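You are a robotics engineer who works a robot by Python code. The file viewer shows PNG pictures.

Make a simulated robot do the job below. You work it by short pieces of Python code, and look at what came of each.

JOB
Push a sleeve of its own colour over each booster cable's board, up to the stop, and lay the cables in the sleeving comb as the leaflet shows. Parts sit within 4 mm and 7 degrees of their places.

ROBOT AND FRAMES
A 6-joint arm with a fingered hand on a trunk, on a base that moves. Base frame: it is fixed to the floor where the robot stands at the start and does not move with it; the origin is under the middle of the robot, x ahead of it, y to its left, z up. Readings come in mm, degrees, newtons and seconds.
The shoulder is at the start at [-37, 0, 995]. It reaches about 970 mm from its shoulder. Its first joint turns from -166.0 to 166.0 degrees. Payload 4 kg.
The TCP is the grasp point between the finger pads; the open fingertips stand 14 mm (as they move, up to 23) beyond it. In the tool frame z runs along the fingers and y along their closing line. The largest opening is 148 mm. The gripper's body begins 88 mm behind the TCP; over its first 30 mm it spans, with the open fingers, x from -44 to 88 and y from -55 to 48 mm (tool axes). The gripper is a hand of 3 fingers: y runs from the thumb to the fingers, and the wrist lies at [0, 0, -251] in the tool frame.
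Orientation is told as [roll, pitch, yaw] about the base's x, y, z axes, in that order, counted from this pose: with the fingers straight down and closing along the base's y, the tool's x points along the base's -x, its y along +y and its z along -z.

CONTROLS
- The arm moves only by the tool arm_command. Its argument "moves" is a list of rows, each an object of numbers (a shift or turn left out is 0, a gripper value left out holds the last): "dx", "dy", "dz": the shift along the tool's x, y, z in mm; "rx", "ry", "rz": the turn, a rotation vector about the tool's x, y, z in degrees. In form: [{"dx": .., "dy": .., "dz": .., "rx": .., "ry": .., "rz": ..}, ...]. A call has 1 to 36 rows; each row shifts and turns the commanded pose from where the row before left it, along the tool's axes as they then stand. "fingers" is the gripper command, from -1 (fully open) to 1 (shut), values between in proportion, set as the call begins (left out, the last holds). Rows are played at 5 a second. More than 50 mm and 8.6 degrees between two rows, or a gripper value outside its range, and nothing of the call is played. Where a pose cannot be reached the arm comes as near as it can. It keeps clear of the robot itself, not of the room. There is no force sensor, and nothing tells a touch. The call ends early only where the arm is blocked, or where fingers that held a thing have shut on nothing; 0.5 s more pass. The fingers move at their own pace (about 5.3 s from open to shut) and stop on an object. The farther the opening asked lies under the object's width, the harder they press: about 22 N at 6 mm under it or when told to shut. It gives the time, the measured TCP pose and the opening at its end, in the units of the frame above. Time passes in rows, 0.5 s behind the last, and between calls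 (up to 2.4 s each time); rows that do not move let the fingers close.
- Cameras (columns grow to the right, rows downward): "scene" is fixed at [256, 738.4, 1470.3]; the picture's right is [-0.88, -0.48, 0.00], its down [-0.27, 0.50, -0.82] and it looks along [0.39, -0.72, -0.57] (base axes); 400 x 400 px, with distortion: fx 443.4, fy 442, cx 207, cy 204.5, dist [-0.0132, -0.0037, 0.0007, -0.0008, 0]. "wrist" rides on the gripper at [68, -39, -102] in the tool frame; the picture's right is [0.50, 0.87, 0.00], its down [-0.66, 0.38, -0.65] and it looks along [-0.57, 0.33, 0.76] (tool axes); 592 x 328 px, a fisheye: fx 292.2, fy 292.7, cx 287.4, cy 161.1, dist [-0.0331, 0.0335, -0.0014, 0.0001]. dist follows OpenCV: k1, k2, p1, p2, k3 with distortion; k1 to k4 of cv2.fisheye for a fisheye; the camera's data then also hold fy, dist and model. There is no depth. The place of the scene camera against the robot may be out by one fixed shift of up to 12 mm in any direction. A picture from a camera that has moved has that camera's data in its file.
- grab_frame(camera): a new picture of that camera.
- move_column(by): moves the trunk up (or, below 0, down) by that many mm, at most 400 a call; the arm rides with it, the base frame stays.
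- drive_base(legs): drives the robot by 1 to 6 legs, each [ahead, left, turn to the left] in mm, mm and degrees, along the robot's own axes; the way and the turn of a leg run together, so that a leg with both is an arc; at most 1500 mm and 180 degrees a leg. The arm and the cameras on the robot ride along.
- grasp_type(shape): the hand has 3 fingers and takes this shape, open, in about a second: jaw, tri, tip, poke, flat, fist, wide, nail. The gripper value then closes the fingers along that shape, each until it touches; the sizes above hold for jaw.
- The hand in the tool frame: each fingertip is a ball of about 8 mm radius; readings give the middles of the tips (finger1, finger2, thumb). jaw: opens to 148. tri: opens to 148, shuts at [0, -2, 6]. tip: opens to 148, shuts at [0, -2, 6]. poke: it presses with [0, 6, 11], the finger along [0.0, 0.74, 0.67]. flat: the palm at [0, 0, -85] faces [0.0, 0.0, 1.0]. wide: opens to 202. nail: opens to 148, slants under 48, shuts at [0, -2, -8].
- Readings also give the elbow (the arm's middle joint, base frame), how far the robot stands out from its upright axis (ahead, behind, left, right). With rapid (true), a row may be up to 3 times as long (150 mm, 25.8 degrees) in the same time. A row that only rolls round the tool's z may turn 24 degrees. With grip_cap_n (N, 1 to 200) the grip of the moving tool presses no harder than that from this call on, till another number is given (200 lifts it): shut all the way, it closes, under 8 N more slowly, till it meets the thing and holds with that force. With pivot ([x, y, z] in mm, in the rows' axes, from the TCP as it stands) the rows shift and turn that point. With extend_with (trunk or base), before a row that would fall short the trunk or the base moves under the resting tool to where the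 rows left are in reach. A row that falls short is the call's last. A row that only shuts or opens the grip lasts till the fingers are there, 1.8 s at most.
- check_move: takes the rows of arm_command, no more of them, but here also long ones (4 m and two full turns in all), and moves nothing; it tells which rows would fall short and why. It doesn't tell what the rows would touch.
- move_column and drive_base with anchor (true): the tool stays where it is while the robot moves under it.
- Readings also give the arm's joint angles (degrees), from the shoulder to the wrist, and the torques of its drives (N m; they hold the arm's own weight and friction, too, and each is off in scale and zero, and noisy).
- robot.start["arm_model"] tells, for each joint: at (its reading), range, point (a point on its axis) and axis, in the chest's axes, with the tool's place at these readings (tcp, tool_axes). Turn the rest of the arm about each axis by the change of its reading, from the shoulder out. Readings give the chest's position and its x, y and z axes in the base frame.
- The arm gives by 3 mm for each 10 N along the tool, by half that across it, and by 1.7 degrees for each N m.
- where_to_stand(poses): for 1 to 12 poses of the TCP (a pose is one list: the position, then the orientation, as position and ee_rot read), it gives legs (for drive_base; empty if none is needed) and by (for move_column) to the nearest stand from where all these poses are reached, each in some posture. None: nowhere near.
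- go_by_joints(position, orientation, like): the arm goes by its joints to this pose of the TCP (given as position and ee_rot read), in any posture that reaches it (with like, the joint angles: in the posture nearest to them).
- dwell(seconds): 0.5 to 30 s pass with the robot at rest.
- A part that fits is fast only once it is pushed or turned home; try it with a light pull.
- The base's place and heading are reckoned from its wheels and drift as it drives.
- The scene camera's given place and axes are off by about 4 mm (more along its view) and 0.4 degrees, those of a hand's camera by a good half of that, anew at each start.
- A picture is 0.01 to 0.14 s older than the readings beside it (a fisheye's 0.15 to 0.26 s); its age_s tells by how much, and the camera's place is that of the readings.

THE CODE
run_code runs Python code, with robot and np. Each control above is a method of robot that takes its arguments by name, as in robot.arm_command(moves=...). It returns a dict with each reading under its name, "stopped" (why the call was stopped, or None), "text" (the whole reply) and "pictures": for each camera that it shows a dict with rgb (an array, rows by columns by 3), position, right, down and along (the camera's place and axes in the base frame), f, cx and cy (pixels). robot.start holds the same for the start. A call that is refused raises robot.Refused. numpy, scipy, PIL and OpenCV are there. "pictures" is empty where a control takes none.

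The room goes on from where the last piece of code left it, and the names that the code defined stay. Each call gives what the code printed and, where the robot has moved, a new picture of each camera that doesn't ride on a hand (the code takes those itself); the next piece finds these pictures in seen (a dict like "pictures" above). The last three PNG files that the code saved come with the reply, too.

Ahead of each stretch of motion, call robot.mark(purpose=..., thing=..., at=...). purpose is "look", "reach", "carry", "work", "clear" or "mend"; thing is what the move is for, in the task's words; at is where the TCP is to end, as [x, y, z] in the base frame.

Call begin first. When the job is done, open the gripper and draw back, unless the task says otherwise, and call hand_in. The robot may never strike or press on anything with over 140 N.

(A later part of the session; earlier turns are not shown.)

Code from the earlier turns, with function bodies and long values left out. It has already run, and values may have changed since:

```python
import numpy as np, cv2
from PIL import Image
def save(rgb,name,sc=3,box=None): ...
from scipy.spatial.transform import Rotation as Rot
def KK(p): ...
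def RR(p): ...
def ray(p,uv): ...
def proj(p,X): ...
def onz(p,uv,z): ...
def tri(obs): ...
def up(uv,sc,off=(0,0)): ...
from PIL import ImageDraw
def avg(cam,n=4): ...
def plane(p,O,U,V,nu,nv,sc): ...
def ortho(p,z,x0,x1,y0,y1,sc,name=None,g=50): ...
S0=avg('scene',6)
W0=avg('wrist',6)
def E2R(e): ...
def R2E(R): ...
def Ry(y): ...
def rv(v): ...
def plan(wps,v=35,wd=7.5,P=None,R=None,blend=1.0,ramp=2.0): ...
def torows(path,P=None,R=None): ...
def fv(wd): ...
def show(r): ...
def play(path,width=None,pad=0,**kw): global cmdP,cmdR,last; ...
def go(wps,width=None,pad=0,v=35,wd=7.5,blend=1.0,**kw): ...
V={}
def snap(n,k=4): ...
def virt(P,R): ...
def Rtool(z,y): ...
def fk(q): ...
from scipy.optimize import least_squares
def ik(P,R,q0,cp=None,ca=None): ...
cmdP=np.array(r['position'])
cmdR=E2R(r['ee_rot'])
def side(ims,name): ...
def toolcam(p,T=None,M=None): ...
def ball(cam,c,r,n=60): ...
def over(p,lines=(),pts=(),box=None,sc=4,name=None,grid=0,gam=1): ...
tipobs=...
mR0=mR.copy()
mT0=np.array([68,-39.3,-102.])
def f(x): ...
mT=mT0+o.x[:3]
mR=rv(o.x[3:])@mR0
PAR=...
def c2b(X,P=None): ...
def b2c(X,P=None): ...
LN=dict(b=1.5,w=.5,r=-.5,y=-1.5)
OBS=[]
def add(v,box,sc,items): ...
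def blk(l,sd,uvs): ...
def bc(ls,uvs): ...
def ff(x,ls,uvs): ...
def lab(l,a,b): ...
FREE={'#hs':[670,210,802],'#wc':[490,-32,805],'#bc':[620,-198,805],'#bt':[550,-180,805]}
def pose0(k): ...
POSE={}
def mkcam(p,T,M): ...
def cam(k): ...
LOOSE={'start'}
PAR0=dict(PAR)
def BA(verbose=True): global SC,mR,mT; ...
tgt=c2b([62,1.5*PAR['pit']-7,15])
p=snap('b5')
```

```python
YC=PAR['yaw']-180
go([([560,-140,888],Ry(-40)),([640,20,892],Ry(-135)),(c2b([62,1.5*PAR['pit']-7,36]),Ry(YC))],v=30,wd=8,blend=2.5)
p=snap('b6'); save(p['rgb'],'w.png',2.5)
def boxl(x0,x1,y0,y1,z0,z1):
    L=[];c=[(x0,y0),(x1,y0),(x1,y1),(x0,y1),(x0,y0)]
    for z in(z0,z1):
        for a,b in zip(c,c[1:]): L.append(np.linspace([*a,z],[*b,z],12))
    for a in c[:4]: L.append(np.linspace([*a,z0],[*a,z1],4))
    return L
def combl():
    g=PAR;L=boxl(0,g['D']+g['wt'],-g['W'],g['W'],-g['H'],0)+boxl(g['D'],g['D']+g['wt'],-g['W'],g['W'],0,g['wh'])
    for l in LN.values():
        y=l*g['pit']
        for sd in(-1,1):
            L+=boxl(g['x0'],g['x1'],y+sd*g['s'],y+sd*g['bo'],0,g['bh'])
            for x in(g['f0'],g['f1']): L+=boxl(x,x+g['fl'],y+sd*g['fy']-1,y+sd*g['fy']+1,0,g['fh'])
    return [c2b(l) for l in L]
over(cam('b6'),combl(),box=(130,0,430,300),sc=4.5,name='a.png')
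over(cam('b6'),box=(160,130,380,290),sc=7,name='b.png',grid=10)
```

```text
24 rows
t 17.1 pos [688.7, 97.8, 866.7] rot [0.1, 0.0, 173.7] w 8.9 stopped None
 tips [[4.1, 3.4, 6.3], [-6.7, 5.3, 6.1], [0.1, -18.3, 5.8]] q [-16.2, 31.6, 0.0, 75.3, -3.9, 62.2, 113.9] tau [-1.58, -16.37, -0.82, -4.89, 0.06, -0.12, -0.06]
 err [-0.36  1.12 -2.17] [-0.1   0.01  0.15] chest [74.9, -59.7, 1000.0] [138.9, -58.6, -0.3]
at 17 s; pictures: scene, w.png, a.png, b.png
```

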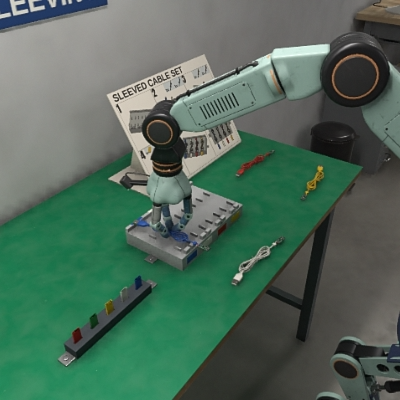

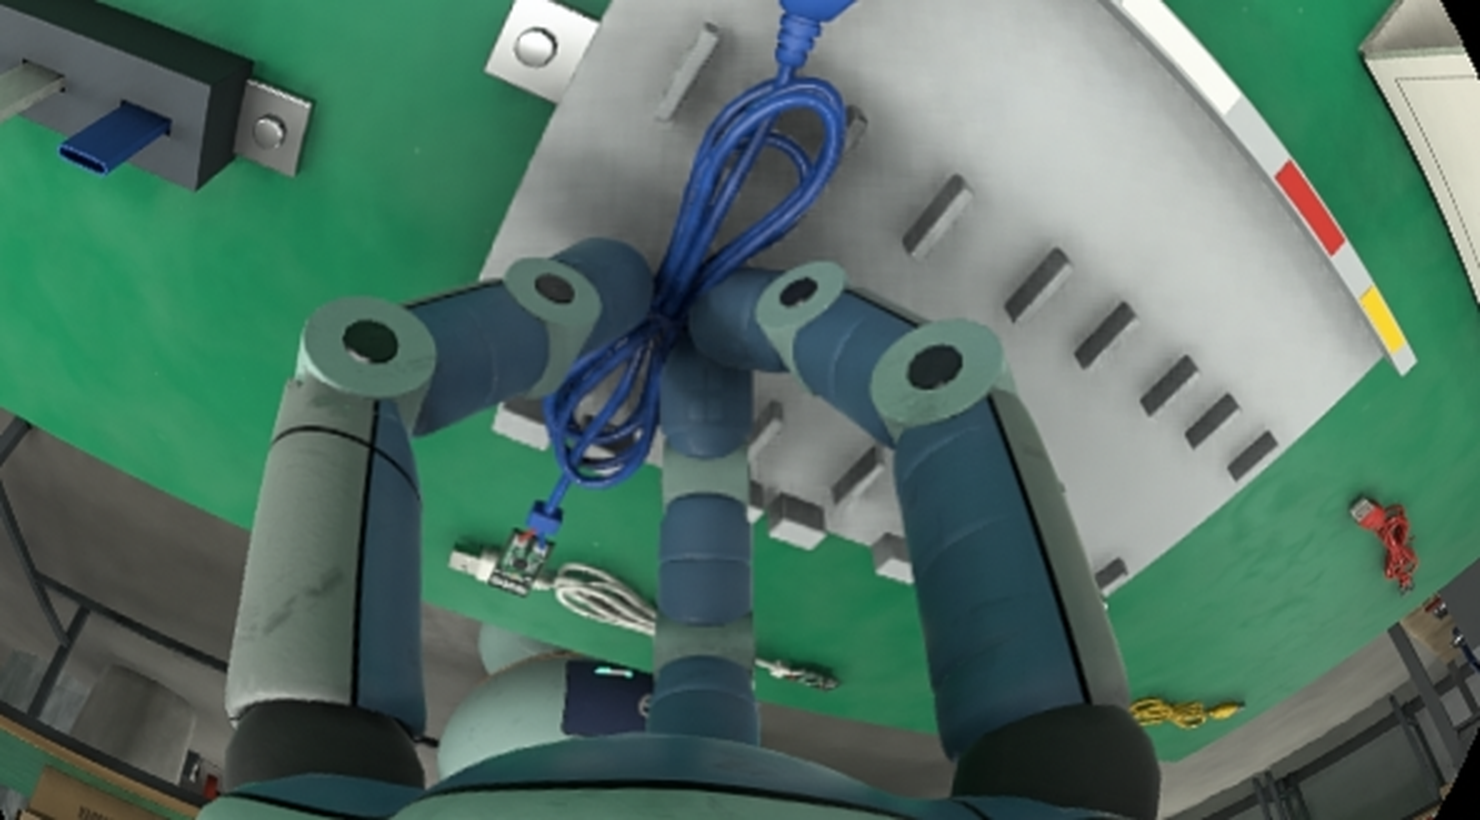

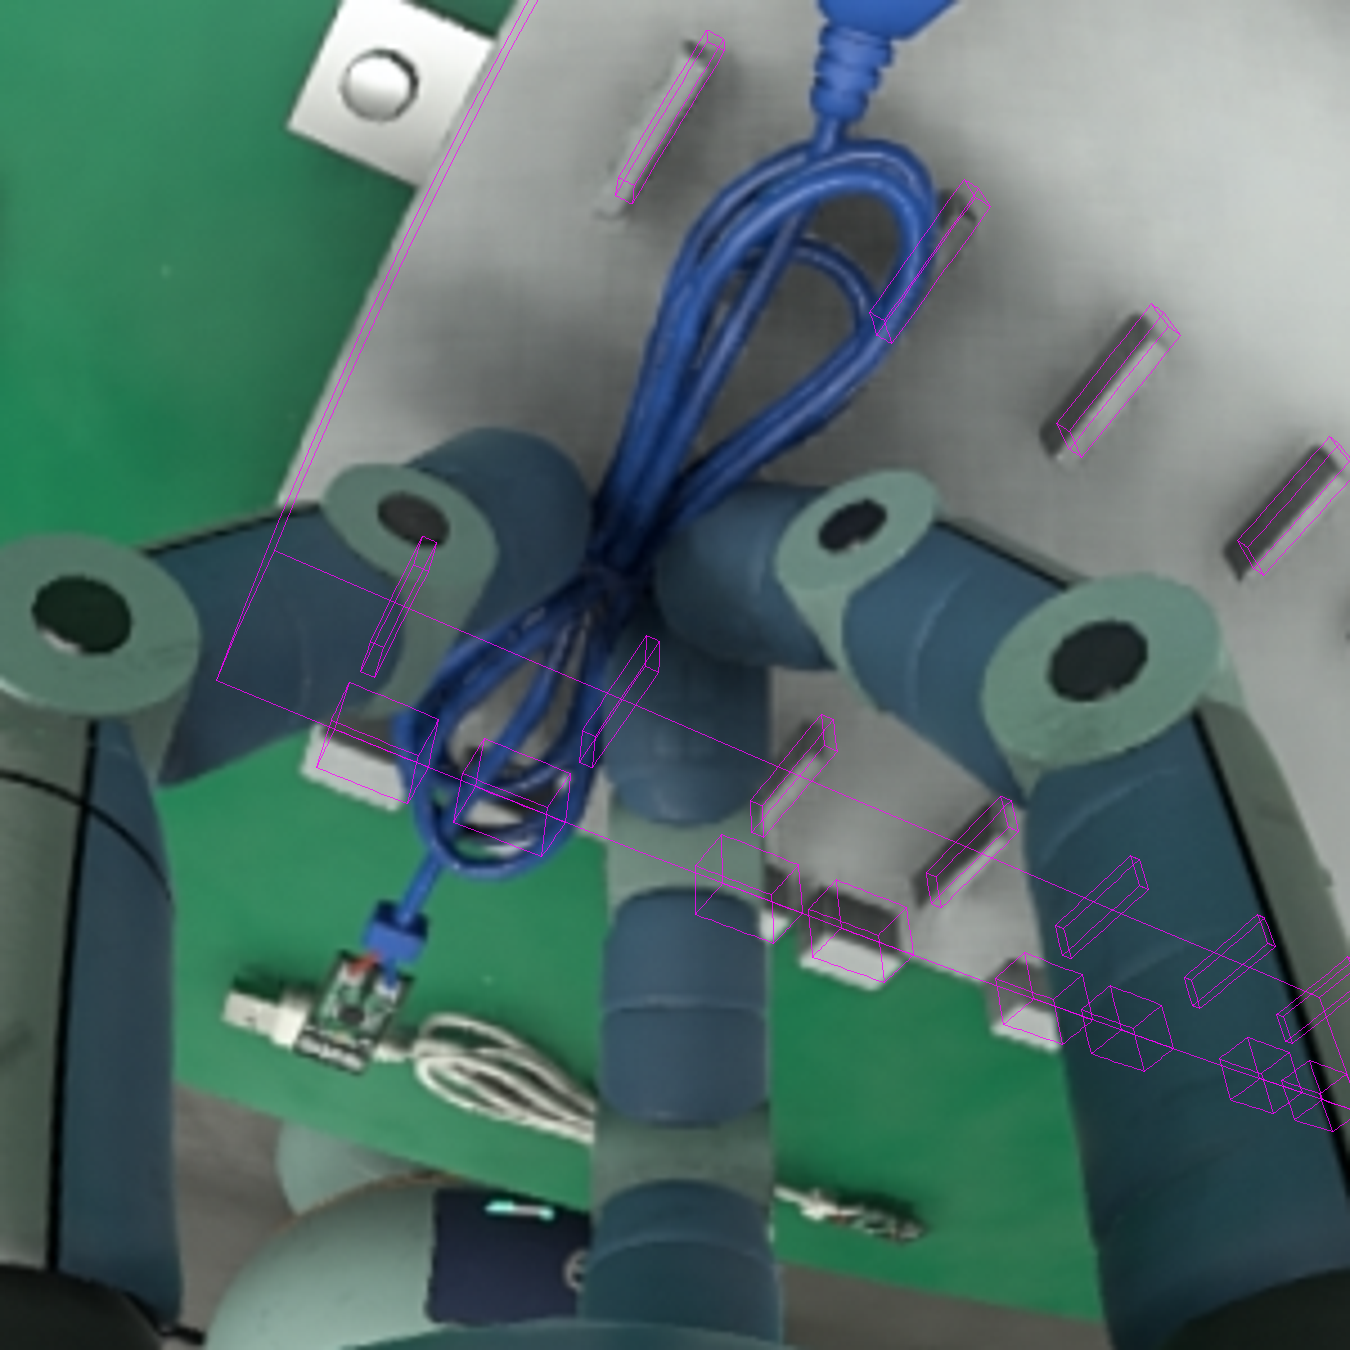

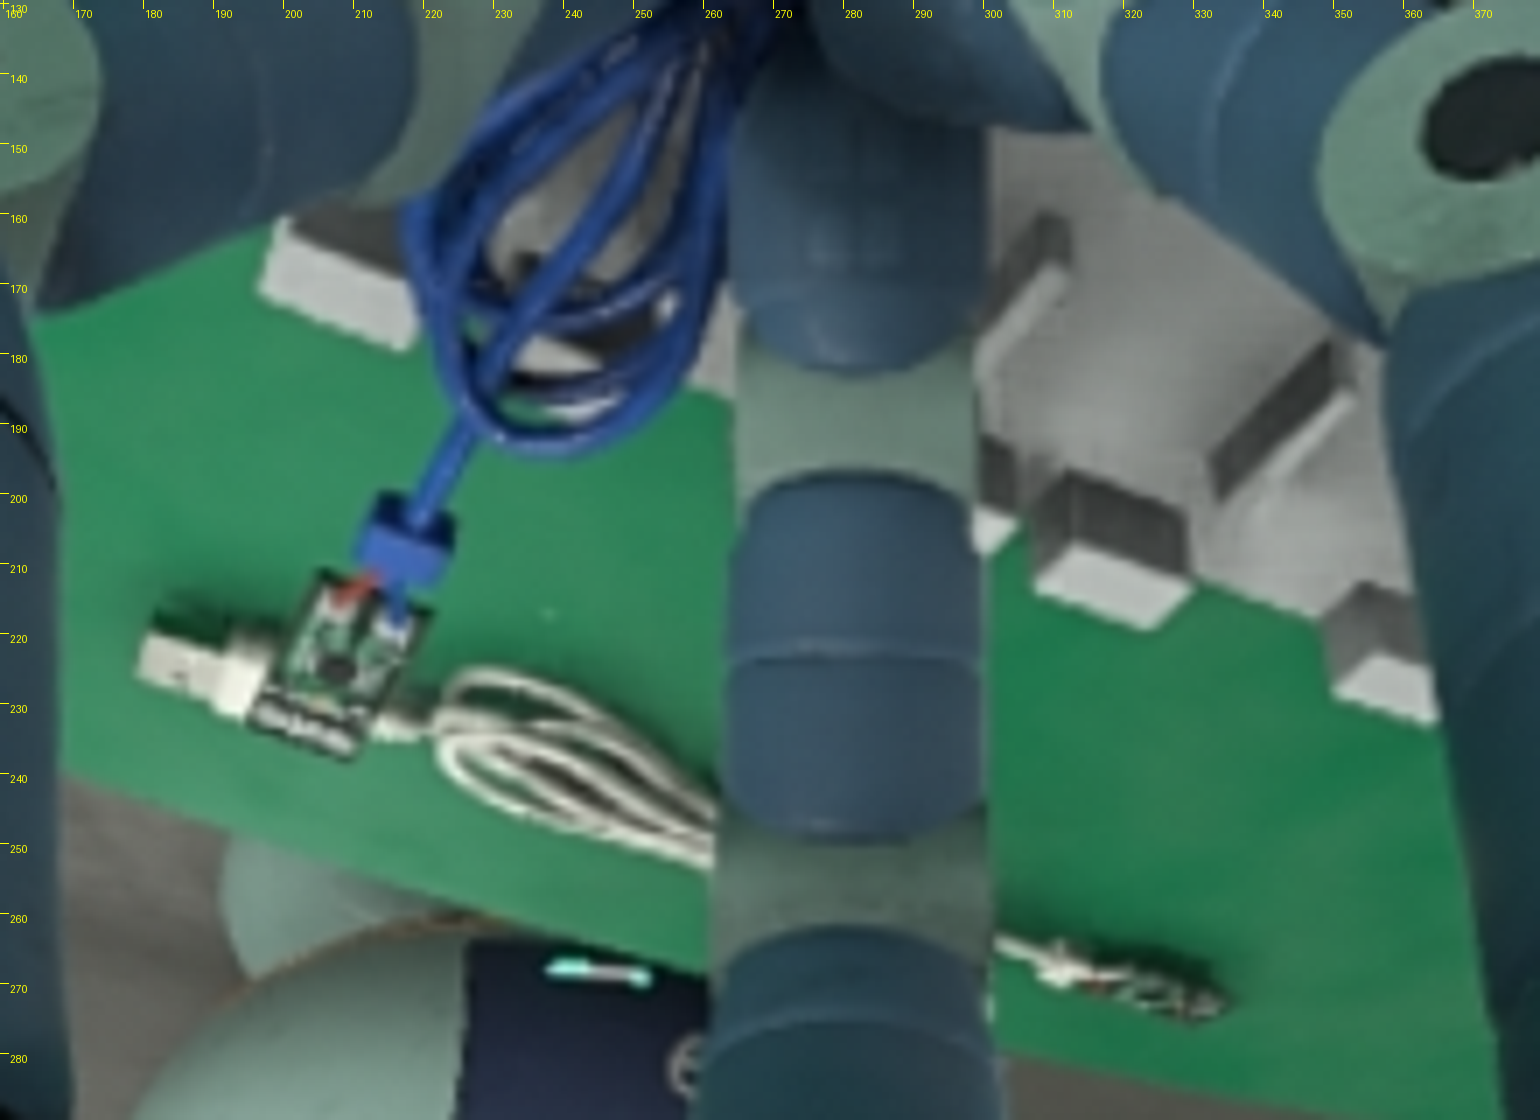

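```python
add('b6',(160,130),7,blk('b',1,[(404,353),(256,291),0,(281,233)])+blk('w',-1,[(1148,631),(1033,589),(1193,590),(1071,544)])+blk('r',1,[0,(1333,691),0,(1377,654)])+[('x1,.5*pit-s,0',(1068,468)),('x1,-.5*pit+bo,0',(1366,580)),('#wc',(1058,975))])
add('b6',(0,0),2.5,[('D,-W,wh',(1403,375)),('D+wt,-W,wh',(1417,360)),('D,-W,0',(1383,355)),('#hs',(267,133))]+lab('r',(1338,245),(1283,170))+lab('y',(1400,346),(1367,293)))
add('b6',(130,0),4.5,[('f1,1.5*pit+fy,fh',(607,212)),('f1+fl,1.5*pit+fy,fh',(697,52)),('f1,.5*pit+fy,fh',(1068,463)),('f1+fl,.5*pit+fy,fh',(1161,334)),('f1,.5*pit-fy,fh',(1252,580))])
add('b3',(0,0),2.5,[('0,-W,0',(905,656)),('0,-W,-H',(883,554)),('#wc',(1334,362)),('#bc',(546,518)),('#bt',(730,330)),('f0+fl,-1.5*pit-fy-ft/2,fh',(870,743))])
add('b4',(0,0),2.5,[('0,-W,0',(906,661)),('0,-W,-H',(884,560)),('#wc',(1338,365)),('f0+fl,-1.5*pit-fy-ft/2,fh',(871,749))])
add('b5',(0,0),2.5,[('0,-W,0',(891,575)),('0,-W,-H',(873,487)),('#wc',(1286,302)),('f0+fl,-1.5*pit-fy-ft/2,fh',(863,668))])
PAR0['ft']=2.5
BA()
def inhand(k,uv,z):
    P,R=POSE[k]; return R.T@(onz(cam(k),uv,z)-P)
zc=FREE['#bc'][2]
feat={'collar':inhand('b4',up((405,557),7,(160,130)),zc),'tip':inhand('b4',up((298,741),7,(160,130)),zc-2),'tie':inhand('b4',up((667,325),2.5),811),'neck':inhand('b4',up((793,65),2.5),zc-2)}
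P,R=POSE['b6']
for k,x in feat.items(): print(k,x,b2c(P+R@x)-[0,1.5*PAR['pit'],0])
print(b2c(P),R2E(R),POSE['b4'][0],POSE['b3'][0])
over(cam('b6'),combl(),box=(130,0,592,260),sc=3.4,name='a.png')
```

```text
b1 rms 0.44 max 0.83 D+wt/2,-1.5*pit+-1*lw,wh [-0.57  2.41 -0.17 -0.    0.02 -0.01]
b2 rms 0.48 max 0.76 f0+fl,-1.5*pit-fy-ft/2,0 [ 0.36  0.47  0.43 -0.04 -0.02  0.01]
b3 rms 0.59 max 0.91 0,-W,-H [ 0.58 -0.14  1.48  0.07 -0.05  0.08]
b4 rms 0.64 max 0.99 0,-W,-H [ 0.07 -0.09 -0.27 -0.01  0.    0.01]
b5 rms 0.32 max 0.45 0,-W,-H [ 0.09 -0.48 -2.03 -0.02  0.04 -0.07]
b6 rms 0.6 max 1.27 f1,1.5*pit+fy,fh [ 0.14 -0.62 -0.71 -0.06  0.03  0.07]
d1 rms 0.35 max 1.04 #bc [-0.72 -0.41  0.21  0.02  0.06 -0.12]
start rms 0.47 max 0.88 D+wt/2,1.5*pit+-1*lw,wh [ 0.35 -1.42  0.6   0.   -0.04 -0.19]
S rms 0.49 max 1.07 #hs [-6.15  3.97  5.22  0.24  0.45 -0.18]
{'cx': 617.74, 'cy': 22.53, 'cz': 833.42, 'yaw': -6.42, 'W': 124.53, 'H': 33.19, 'D': 156.76, 'wt': 7.08, 'wh': 11.17, 'pit': 59.71, 'x0': 1.31, 'x1': 9.13, 'bh': 10.13, 's': 3.33, 'bo': 17.46, 'f0': 17.24, 'fl': 18.91, 'f1': 89.47, 'fy': 16.05, 'fh': 7.19, 'ft': 2.13, 'lw': 17.32}
{'#hs': array([668.47, 215.27, 802.8 ]), '#wc': array([487.65, -26.09, 807.04]), '#bc': array([ 618.22, -192.22,  806.17]), '#bt': array([ 547.71, -175.2 ,  808.69])} mount [ 1.48  2.81 -2.77 -0.39  0.14  0.14]
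sd [0.44 0.45 0.56 0.11 0.25 0.28]
collar [-70.85  -5.04   8.73] [-9.08 -2.99 23.65]
tip [-108.24   -4.19   10.75] [-46.47  -3.98  21.6 ]
tie [-0.13 -6.58  3.87] [61.63 -1.21 28.58]
neck [ 50.45 -11.18  10.67] [112.2    3.53  21.8 ]
[61.78 81.79 32.47] [  0.22   0.05 173.77] [ 548.57 -180.53  814.87] [ 549.32 -180.54  816.38]
at 17 s; pictures: a.png
```

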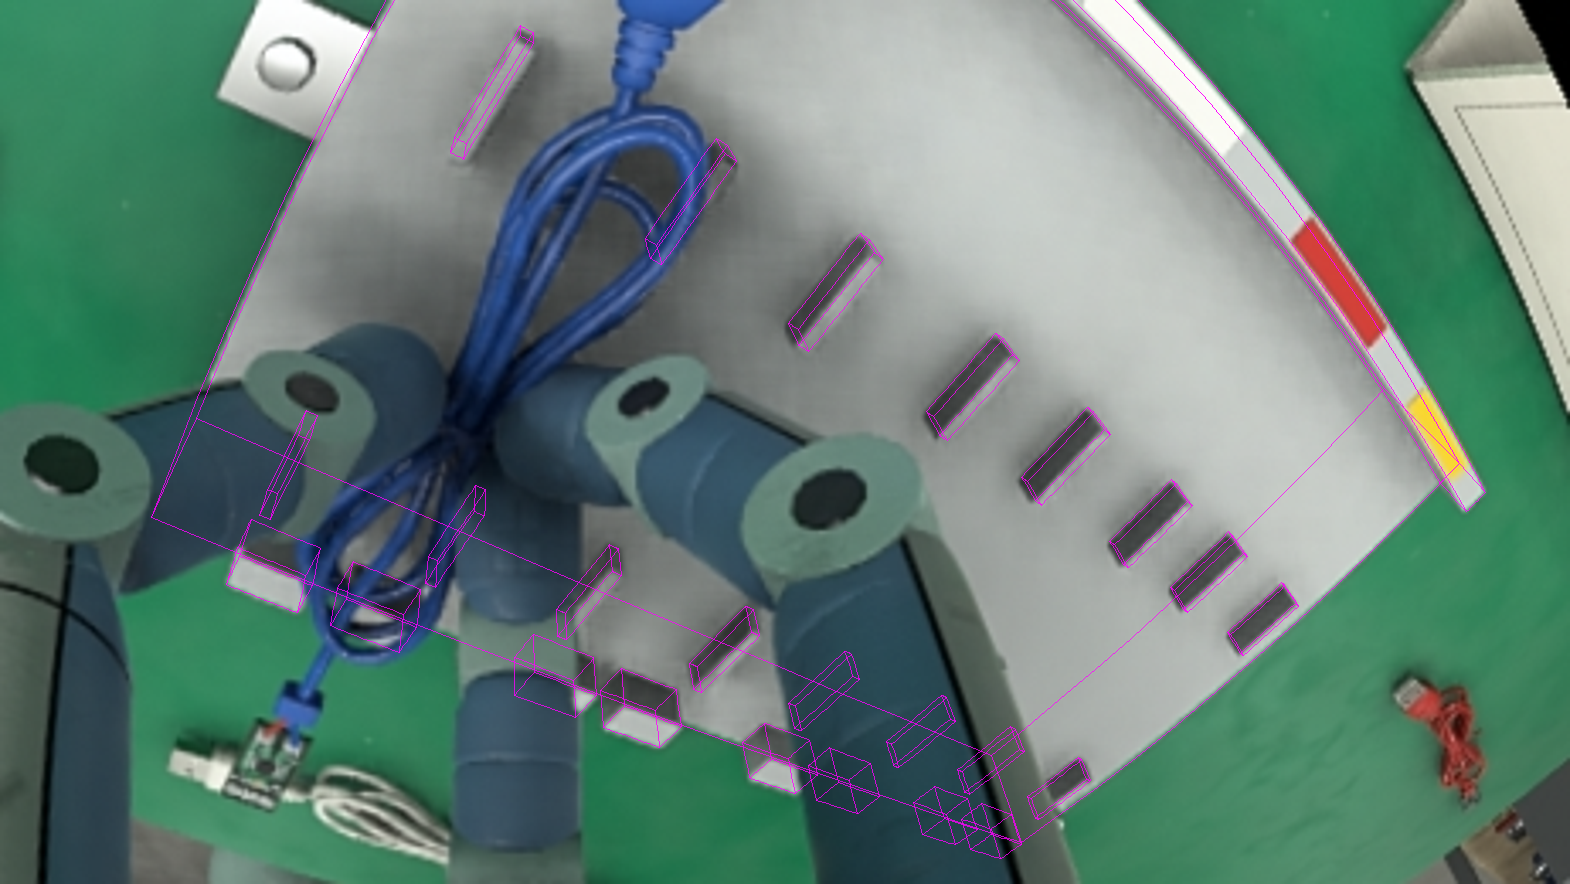

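```python
def cv(d): return rv([0,0,PAR['yaw']])@np.array(d,float)
Rn=rv([0,0,-1.45])@cmdR; P0=cmdP.copy()
go([(P0+cv([0,1.2,-4]),Rn),(P0+cv([0,1.2,-17.3]),Rn)],v=5,wd=1,blend=.5)
p=snap('b7'); save(p['rgb'],'w.png',2.5)
save(avg('scene')['rgb'],'s.png',8,(110,180,230,280))
```

```text
6 rows
t 18.8 pos [689.1, 97.1, 850.7] rot [0.1, 0.3, 172.4] w 8.9 stopped None
 tips [[4.9, 3.7, 6.0], [-6.7, 5.3, 6.1], [0.1, -18.3, 5.8]] q [-16.0, 32.6, 0.0, 76.2, -3.8, 60.2, 115.1] tau [-0.99, -15.75, -0.85, -3.56, 0.09, 0.02, -0.07]
 err [-0.1  -0.77 -0.87] [-0.14 -0.28  0.3 ] chest [74.8, -59.7, 1000.0] [138.9, -58.6, -0.3]
at 19 s; pictures: scene, w.png, s.png
```

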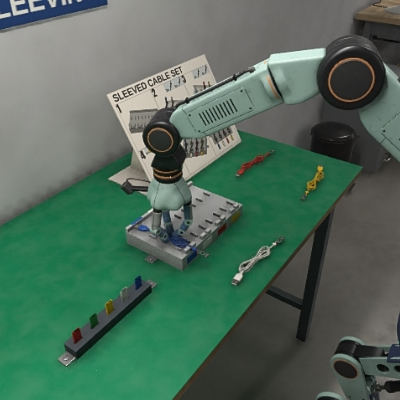

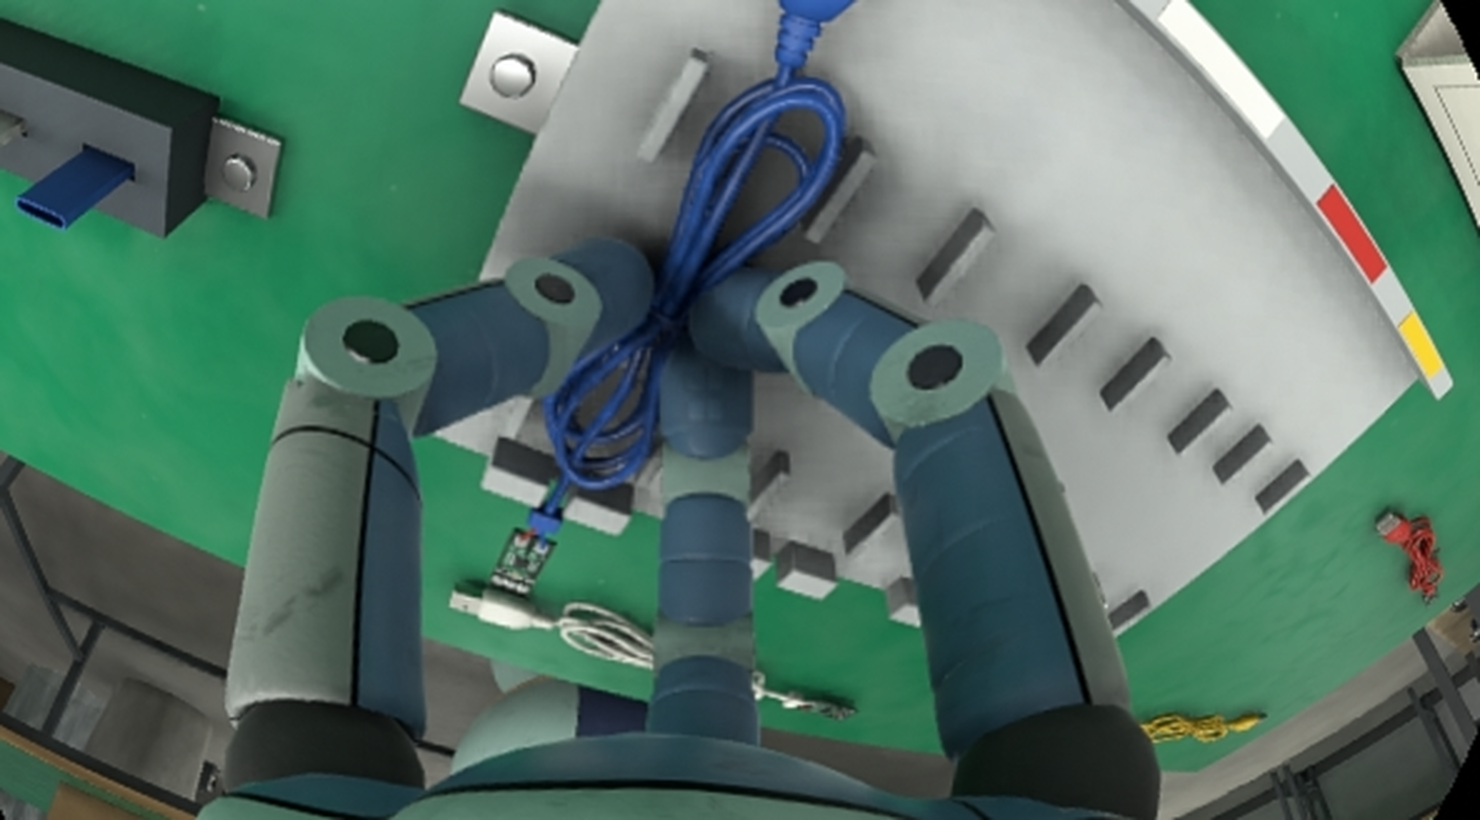

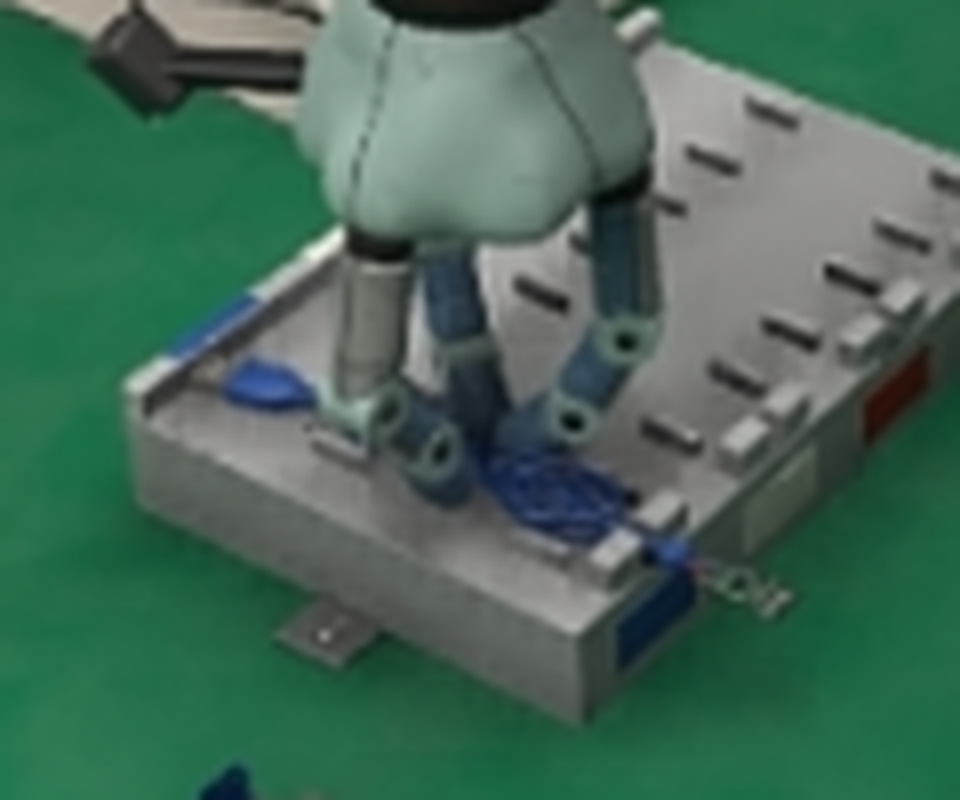

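```python
from scipy.ndimage import map_coordinates
def pm(polys):
    m=np.zeros((328,592),np.uint8)
    for q in polys: cv2.fillPoly(m,[(np.array(q)/2.5).astype(np.int32)],1)
    return m
BODY=[(150,820),(200,715),(1200,715),(1200,820)]
MHOLD=pm([[(205,820),(260,380),(295,290),(410,285),(500,250),(600,228),(660,260),(660,330),(560,405),(430,445),(435,760)],[(680,270),(820,250),(1010,320),(1080,480),(1170,820),(945,780),(885,455),(760,385),(680,380)],[(650,340),(762,340),(768,760),(642,760)],BODY,[(480,600),(535,380),(640,290),(690,100),(770,0),(870,0),(855,200),(700,340),(660,490),(575,500),(535,600)]])
MOPEN=pm([[(195,820),(185,380),(200,280),(300,275),(410,220),(500,195),(630,220),(630,330),(510,395),(385,445),(430,760)],[(765,260),(820,195),(1010,190),(1170,270),(1190,400),(1180,820),(945,780),(980,420),(880,340),(790,330)],[(650,390),(755,390),(760,760),(645,760)],BODY])
def cboxes():
    g=PAR;B=[(0,g['D']+g['wt'],-g['W'],g['W'],-g['H'],0),(g['D'],g['D']+g['wt'],-g['W'],g['W'],0,g['wh'])]
    for l in LN.values():
        y=l*g['pit']
        for sd in(-1,1):
            B.append((g['x0'],g['x1'],*sorted([y+sd*g['s'],y+sd*g['bo']]),0,g['bh']))
            for x in(g['f0'],g['f1']): B.append((x,x+g['fl'],y+sd*g['fy']-g['ft']/2,y+sd*g['fy']+g['ft']/2,0,g['fh']))
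    return np.array(B)
def cedges(o):
    # edge samples (comb frame) seen from o
    B=cboxes();X=[];D=[];g=PAR
    def seg(a,b,st):
        a=np.array(a,float);b=np.array(b,float);L=np.linalg.norm(b-a)
        if L<4:return
        n=max(2,int(L/st))
        for t in (np.arange(n)+1)/(n+1):X.append(a+t*(b-a));D.append((b-a)/L)
    for i,(x0,x1,y0,y1,z0,z1) in enumerate(B):
        c=[(x0,y0),(x1,y0),(x1,y1),(x0,y1),(x0,y0)];st=6 if i<2 else 4
        for a,b in zip(c,c[1:]):
            if not(i==0 and a[0]==b[0]==x1):seg([*a,z1],[*b,z1],st)
            if i>0:seg([*a,z0],[*b,z0],st)
            seg([*a,z0],[*a,z1],3)
    for l in 'bry':
        for sd in(-1,1): y=LN[l]*g['pit']+sd*g['lw'];seg([g['D'],y,g['wh']],[g['D']+g['wt'],y,g['wh']],2)
    X=np.array(X);D=np.array(D);d=o-X;vis=np.ones(len(X),bool)
    occ=list(B)+[b for l in PLACED for y in [LN[l]*g['pit']] for b in((12,114,y-14,y+14,0,13),(112,157,y-5,y+20,0,8),(-48,12,y-2,y+2,0,5),(-48,-4,y-7,y+7,0,6))]
    for b in occ:
        b=np.array(b);lo=b[0::2]+.05;hi=b[1::2]-.05;t1=(lo-X)/d;t2=(hi-X)/d
        tn=np.minimum(t1,t2).max(1);tf=np.maximum(t1,t2).min(1);vis&=~((tf>tn)&(tf>0)&(tn<1))
    return X[vis],D[vis]
PLACED=[]
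def edgesearch(img,u,n,rg):
    s=np.arange(-rg,rg+.01,.25);G=0
    for ch in range(3):
        I=lambda o:map_coordinates(img[...,ch],[u[:,1,None]+(s+o)*n[:,1,None],u[:,0,None]+(s+o)*n[:,0,None]],order=1)
        G=G+(I(.7)-I(-.7))**2
    G=np.sqrt(G/3);j=G.argmax(1);return s[j],G.max(1),(j>0)&(j<len(s)-1)
def reg(k,mask,box=None,name=None):
    P0,R0_=pose0(k);img=cv2.GaussianBlur(V[k]['rgb'].astype(np.float32),(0,0),.6);x=np.zeros(6)
    def C(x): R=rv(x[3:])@R0_;return mkcam(V[k],P0+x[:3]+R@mT,R@mR)
    Xc,Dc=cedges(b2c(C(x)['position']));X0=c2b(Xc);X1=c2b(Xc+Dc)
    for rg in(4,3,2,1.5,1.25,1.25):
        c=C(x);u=proj(c,X0);t=proj(c,X1)-u;t/=np.linalg.norm(t,axis=1,keepdims=True);n=np.c_[-t[:,1],t[:,0]]
        ok=(u[:,0]>5)&(u[:,0]<586)&(u[:,1]>5)&(u[:,1]<322);ui=np.clip(u.round().astype(int),0,[591,327]);ok&=mask[ui[:,1],ui[:,0]]==0
        s_,g,inn=edgesearch(img,u,n,rg);ok&=inn&(g>14);m=(u+s_[:,None]*n)[ok];nn=n[ok];XX=X0[ok]
        o=least_squares(lambda x:np.r_[((proj(C(x),XX)-m)*nn).sum(1)/.5,x[:3]/1.5,x[3:]/.05],x,loss='soft_l1');x=o.x
    POSE[k]=(P0+x[:3],rv(x[3:])@R0_);print(k,'n',ok.sum(),'rms',(np.sqrt(np.mean(o.fun[:-6]**2))*.5).round(2),'dx',x,'TCP in comb',b2c(POSE[k][0]),R2E(POSE[k][1]))
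    if name: over(cam(k),combl(),box=box,sc=2.6 if box is None else 4,name=name)
reg('b6',MHOLD); reg('b7',MHOLD,name='a.png')
P,R=POSE['b7']
for k,x in feat.items(): print(k,x,b2c(P+R@x)-[0,1.5*PAR['pit'],0])
over(cam('b7'),box=(0,20,130,110),sc=10,name='b.png',grid=10,gam=.7)
```

```text
b6 n 258 rms 0.44 dx [ 0.64 -0.32  0.06  0.04  0.01 -0.03] TCP in comb [62.24 82.15 33.25] [  0.13   0.06 173.67]
b7 n 279 rms 0.45 dx [ 1.66  0.12 -1.04  0.07  0.02 -0.08] TCP in comb [63.57 82.21 16.52] [  0.08   0.17 172.33]
collar [-70.85  -5.04   8.73] [-7.13 -0.78  7.56]
tip [-108.24   -4.19   10.75] [-44.53  -0.82   5.43]
tie [-0.13 -6.58  3.87] [63.59 -0.78 12.64]
neck [ 50.45 -11.18  10.67] [114.28   2.7    5.98]
at 19 s; pictures: a.png, b.png
```

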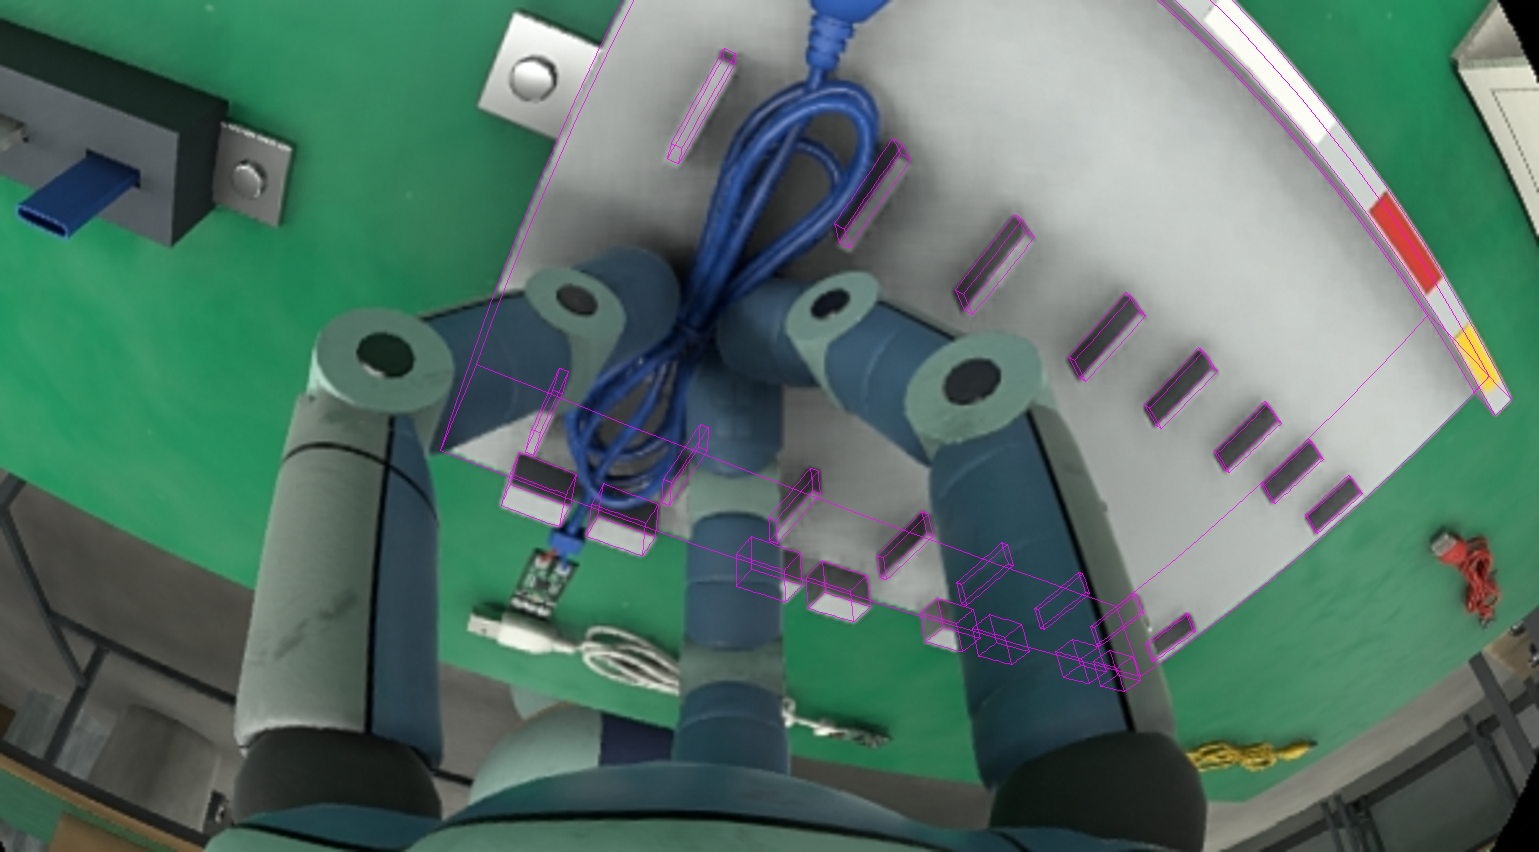

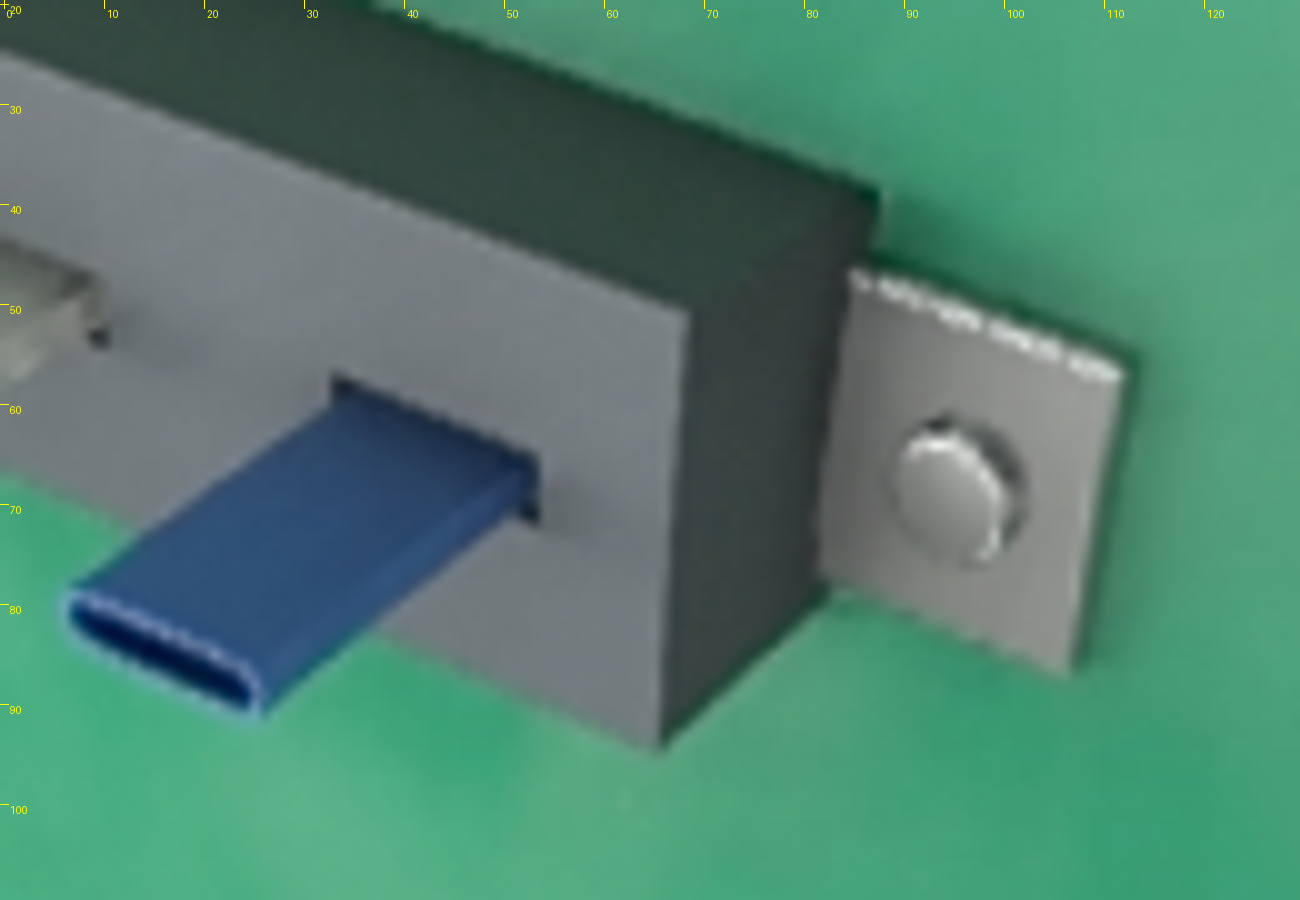

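```python
go([(cmdP+cv([-.3,.6,-1.6]),cmdR)],v=5)
robot.mark(purpose='clear',thing='blue booster cable',at=(cmdP+[0,0,45]).round().tolist())
play([],width=25,pad=1)
p=snap('b8')
go([(cmdP+[0,0,22],cmdR),(cmdP+[-8,-3,55],cmdR)],v=[10,20],blend=.6)
PLACED=['b']
p=snap('b9'); reg('b8',MHOLD|MOPEN); reg('b9',MHOLD|MOPEN,name='a.png')
def corth(c,z,x0,x1,y0,y1,sc,g=10):
    im=Image.fromarray(plane(c,c2b([x1,y1,z]),cv([0,-1,0]),cv([-1,0,0]),y1-y0,x1-x0,sc)); d=ImageDraw.Draw(im,'RGBA')
    for x in range(int(np.ceil(x0/g)*g),int(x1)+1,g): d.line([(0,(x1-x)*sc),(im.width,(x1-x)*sc)],fill=(255,0,255,60)); d.text((2,(x1-x)*sc),str(x),fill=(255,255,0,255))
    for l in LN.values(): y=l*PAR['pit']; d.line([((y1-y)*sc,0),((y1-y)*sc,im.height)],fill=(255,0,255,110))
    return im
side([corth(cam(k),4,-60,170,50,130,5) for k in('b8','b9')],'b.png')
side([ortho(cam(k),806,460,560,-80,150,4,g=10).rotate(90,expand=True) for k in('start','d1','b1')],'c.png')
```

```text
1 rows
t 19.4 pos [688.9, 98.1, 849.5] rot [0.1, 0.3, 172.4] w 10.3 stopped None
 tips [[5.6, 3.0, 4.8], [-6.7, 5.3, 6.1], [0.5, -18.3, 6.4]] q [-16.1, 32.6, 0.0, 76.3, -3.9, 60.1, 115.2] tau [-1.47, -14.79, -0.7, -3.87, 0.16, 0.06, -0.02]
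 err [-0.07 -0.4  -0.47] [-0.14 -0.28  0.3 ] chest [74.8, -59.8, 1000.0] [138.9, -58.7, -0.3]
1 rows
t 20.7 pos [688.9, 96.9, 848.5] rot [0.2, 0.2, 172.5] w 27.2 stopped None
 tips [[15.0, 8.9, 3.6], [-15.3, 9.6, 3.6], [0.5, -18.4, 4.3]] q [-16.1, 32.7, 0.0, 76.3, -3.9, 60.1, 115.2] tau [-1.42, -16.02, -0.81, -4.25, 0.04, -0.01, 0.03]
 err [-0.07 -1.6  -1.47] [-0.22 -0.17  0.4 ] chest [74.9, -59.7, 999.9] [138.9, -58.6, -0.3]
6 rows
t 22.4 pos [679.7, 93.7, 904.5] rot [0.2, 0.3, 172.5] w 23.5 stopped None
 tips [[14.2, 9.0, 5.3], [-15.9, 9.9, 5.5], [0.4, -18.6, 5.0]] q [-16.3, 28.0, 0.0, 75.5, -3.8, 65.6, 115.0] tau [-0.88, -15.67, -0.58, -4.95, 0.05, 0.03, -0.03]
 err [-1.27 -1.8  -0.47] [-0.24 -0.27  0.4 ] chest [74.9, -59.6, 1000.0] [138.9, -58.6, -0.3]
b8 n 223 rms 0.47 dx [ 0.71  0.15  0.32  0.1   0.01 -0.11] TCP in comb [62.7  82.56 15.67] [  0.11   0.15 172.35]
b9 n 158 rms 0.48 dx [ 1.39  0.3  -1.68  0.06 -0.01 -0.09] TCP in comb [54.67 78.12 68.62] [  0.1    0.23 172.36]
at 22 s; pictures: scene, a.png, b.png, c.png
```

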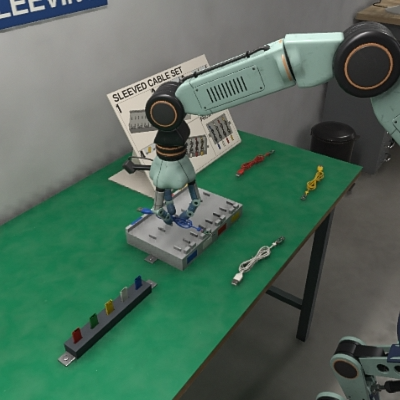

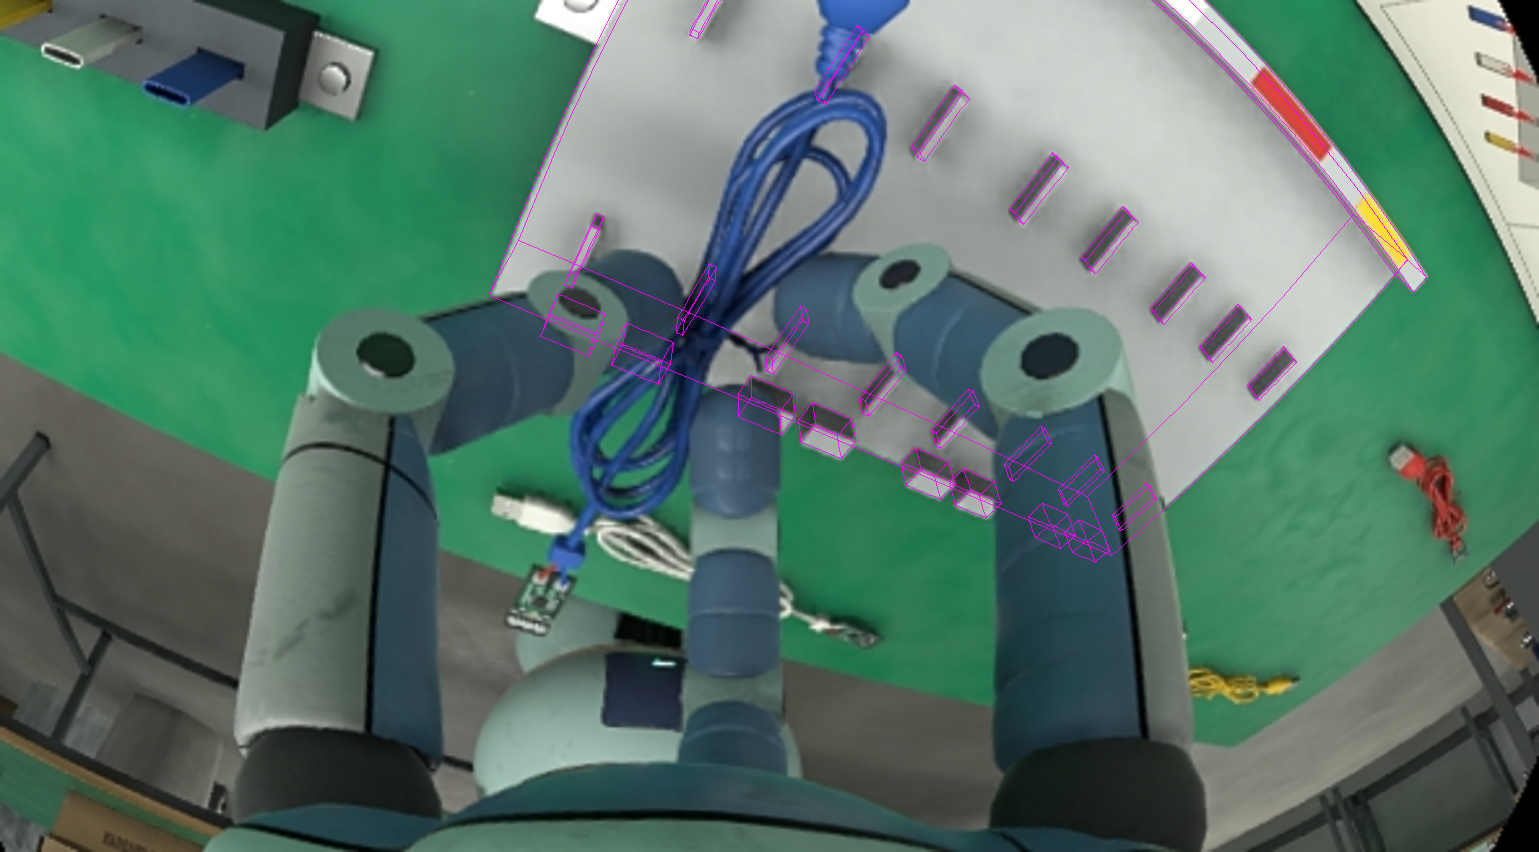

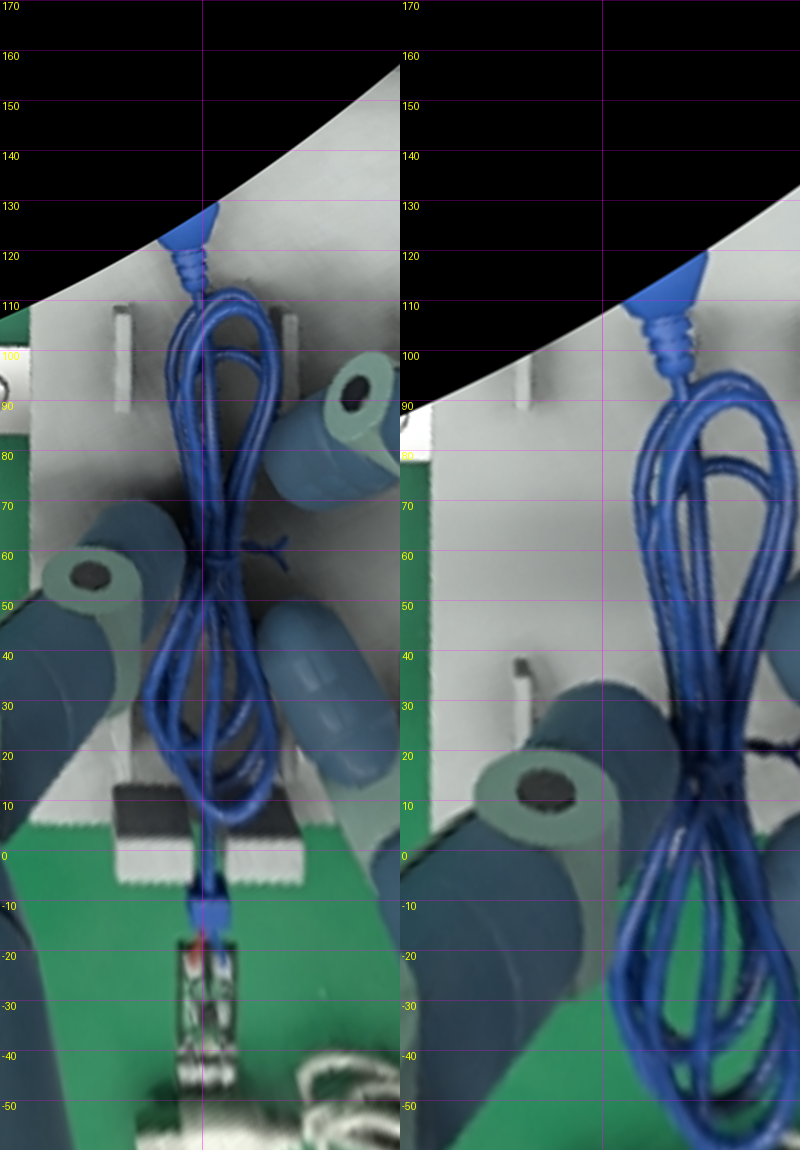

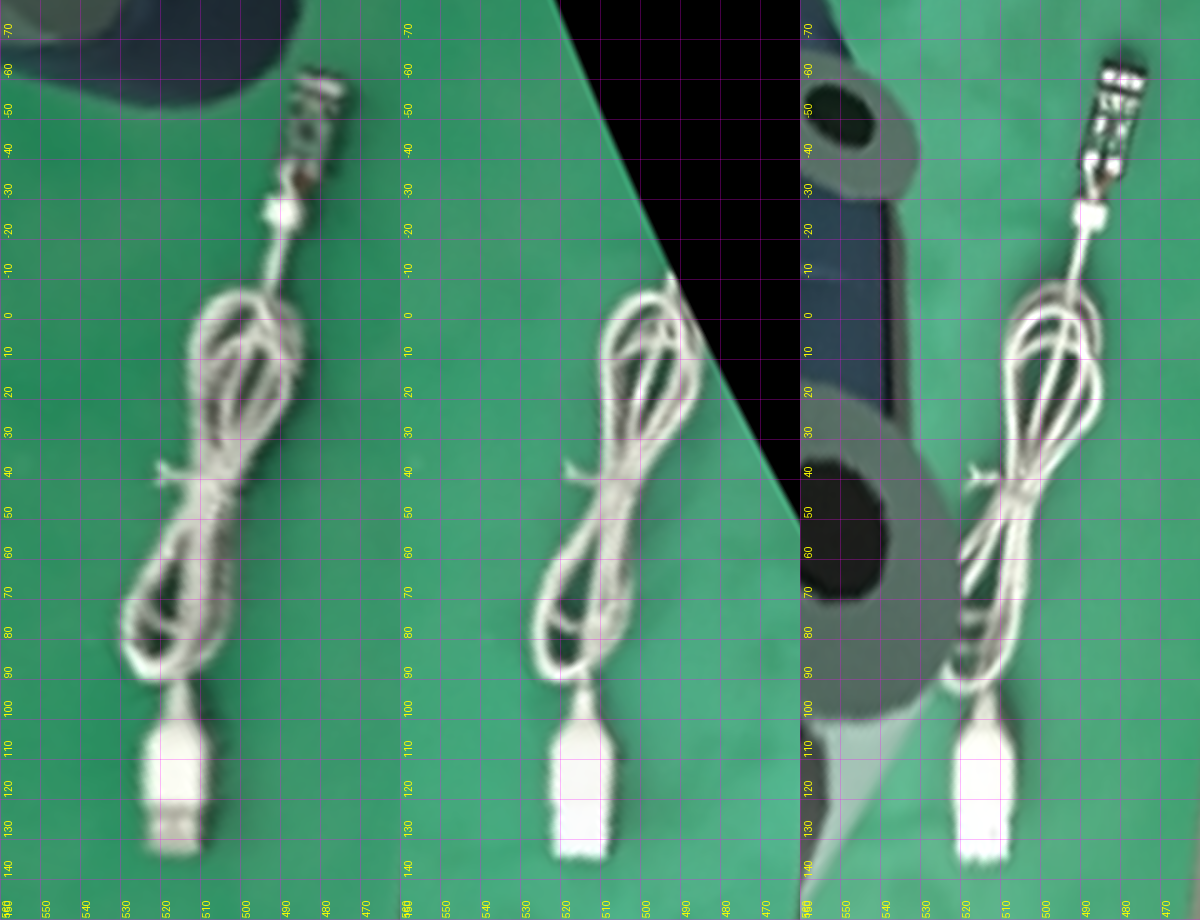

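```python
PLACED=[]
Pb=V['b8']['cP']+cv([0,.5,0])
robot.mark(purpose='mend',thing='blue booster cable',at=Pb.round().tolist())
go([(Pb+[0,0,22],cmdR),(Pb,cmdR)],v=[12,6],blend=.6)
play([],width=33,pad=1)
p=snap('b10'); reg('b10',MHOLD|MOPEN); save(p['rgb'],'w.png',2.5)
side([corth(cam(k),4,-60,170,50,130,5) for k in('b8','b10')],'b.png')
save(avg('scene')['rgb'],'s.png',8,(110,180,230,280))
```

```text
8 rows
t 24.4 pos [688.3, 98.1, 849.2] rot [0.1, 0.2, 172.5] w 22.9 stopped None
 tips [[14.2, 9.0, 5.3], [-15.1, 10.4, 6.1], [0.0, -18.2, 5.5]] q [-16.2, 32.7, 0.0, 76.2, -3.9, 60.1, 115.3] tau [-0.57, -13.87, -0.8, -3.78, 0.02, 0.01, -0.04]
 err [-0.72 -0.9  -0.77] [-0.13 -0.18  0.4 ] chest [74.7, -59.7, 1000.0] [138.9, -58.6, -0.3]
1 rows
t 25.7 pos [688.7, 96.8, 848.8] rot [0.1, 0.2, 172.0] w 34.0 stopped None
 tips [[17.6, 12.2, 4.5], [-17.7, 11.5, 4.4], [0.3, -25.1, 5.9]] q [-16.1, 32.7, 0.0, 76.2, -3.9, 60.1, 115.7] tau [-1.55, -14.81, -0.7, -3.56, 0.31, -0.05, -0.03]
 err [-0.32 -2.2  -1.17] [-0.13 -0.18 -0.1 ] chest [74.8, -59.8, 1000.0] [138.9, -58.6, -0.3]
b10 n 228 rms 0.49 dx [ 0.87  1.19  0.03  0.06 -0.   -0.09] TCP in comb [62.82 82.84 15.48] [  0.07   0.19 171.88]
at 26 s; pictures: scene, w.png, b.png, s.png
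```

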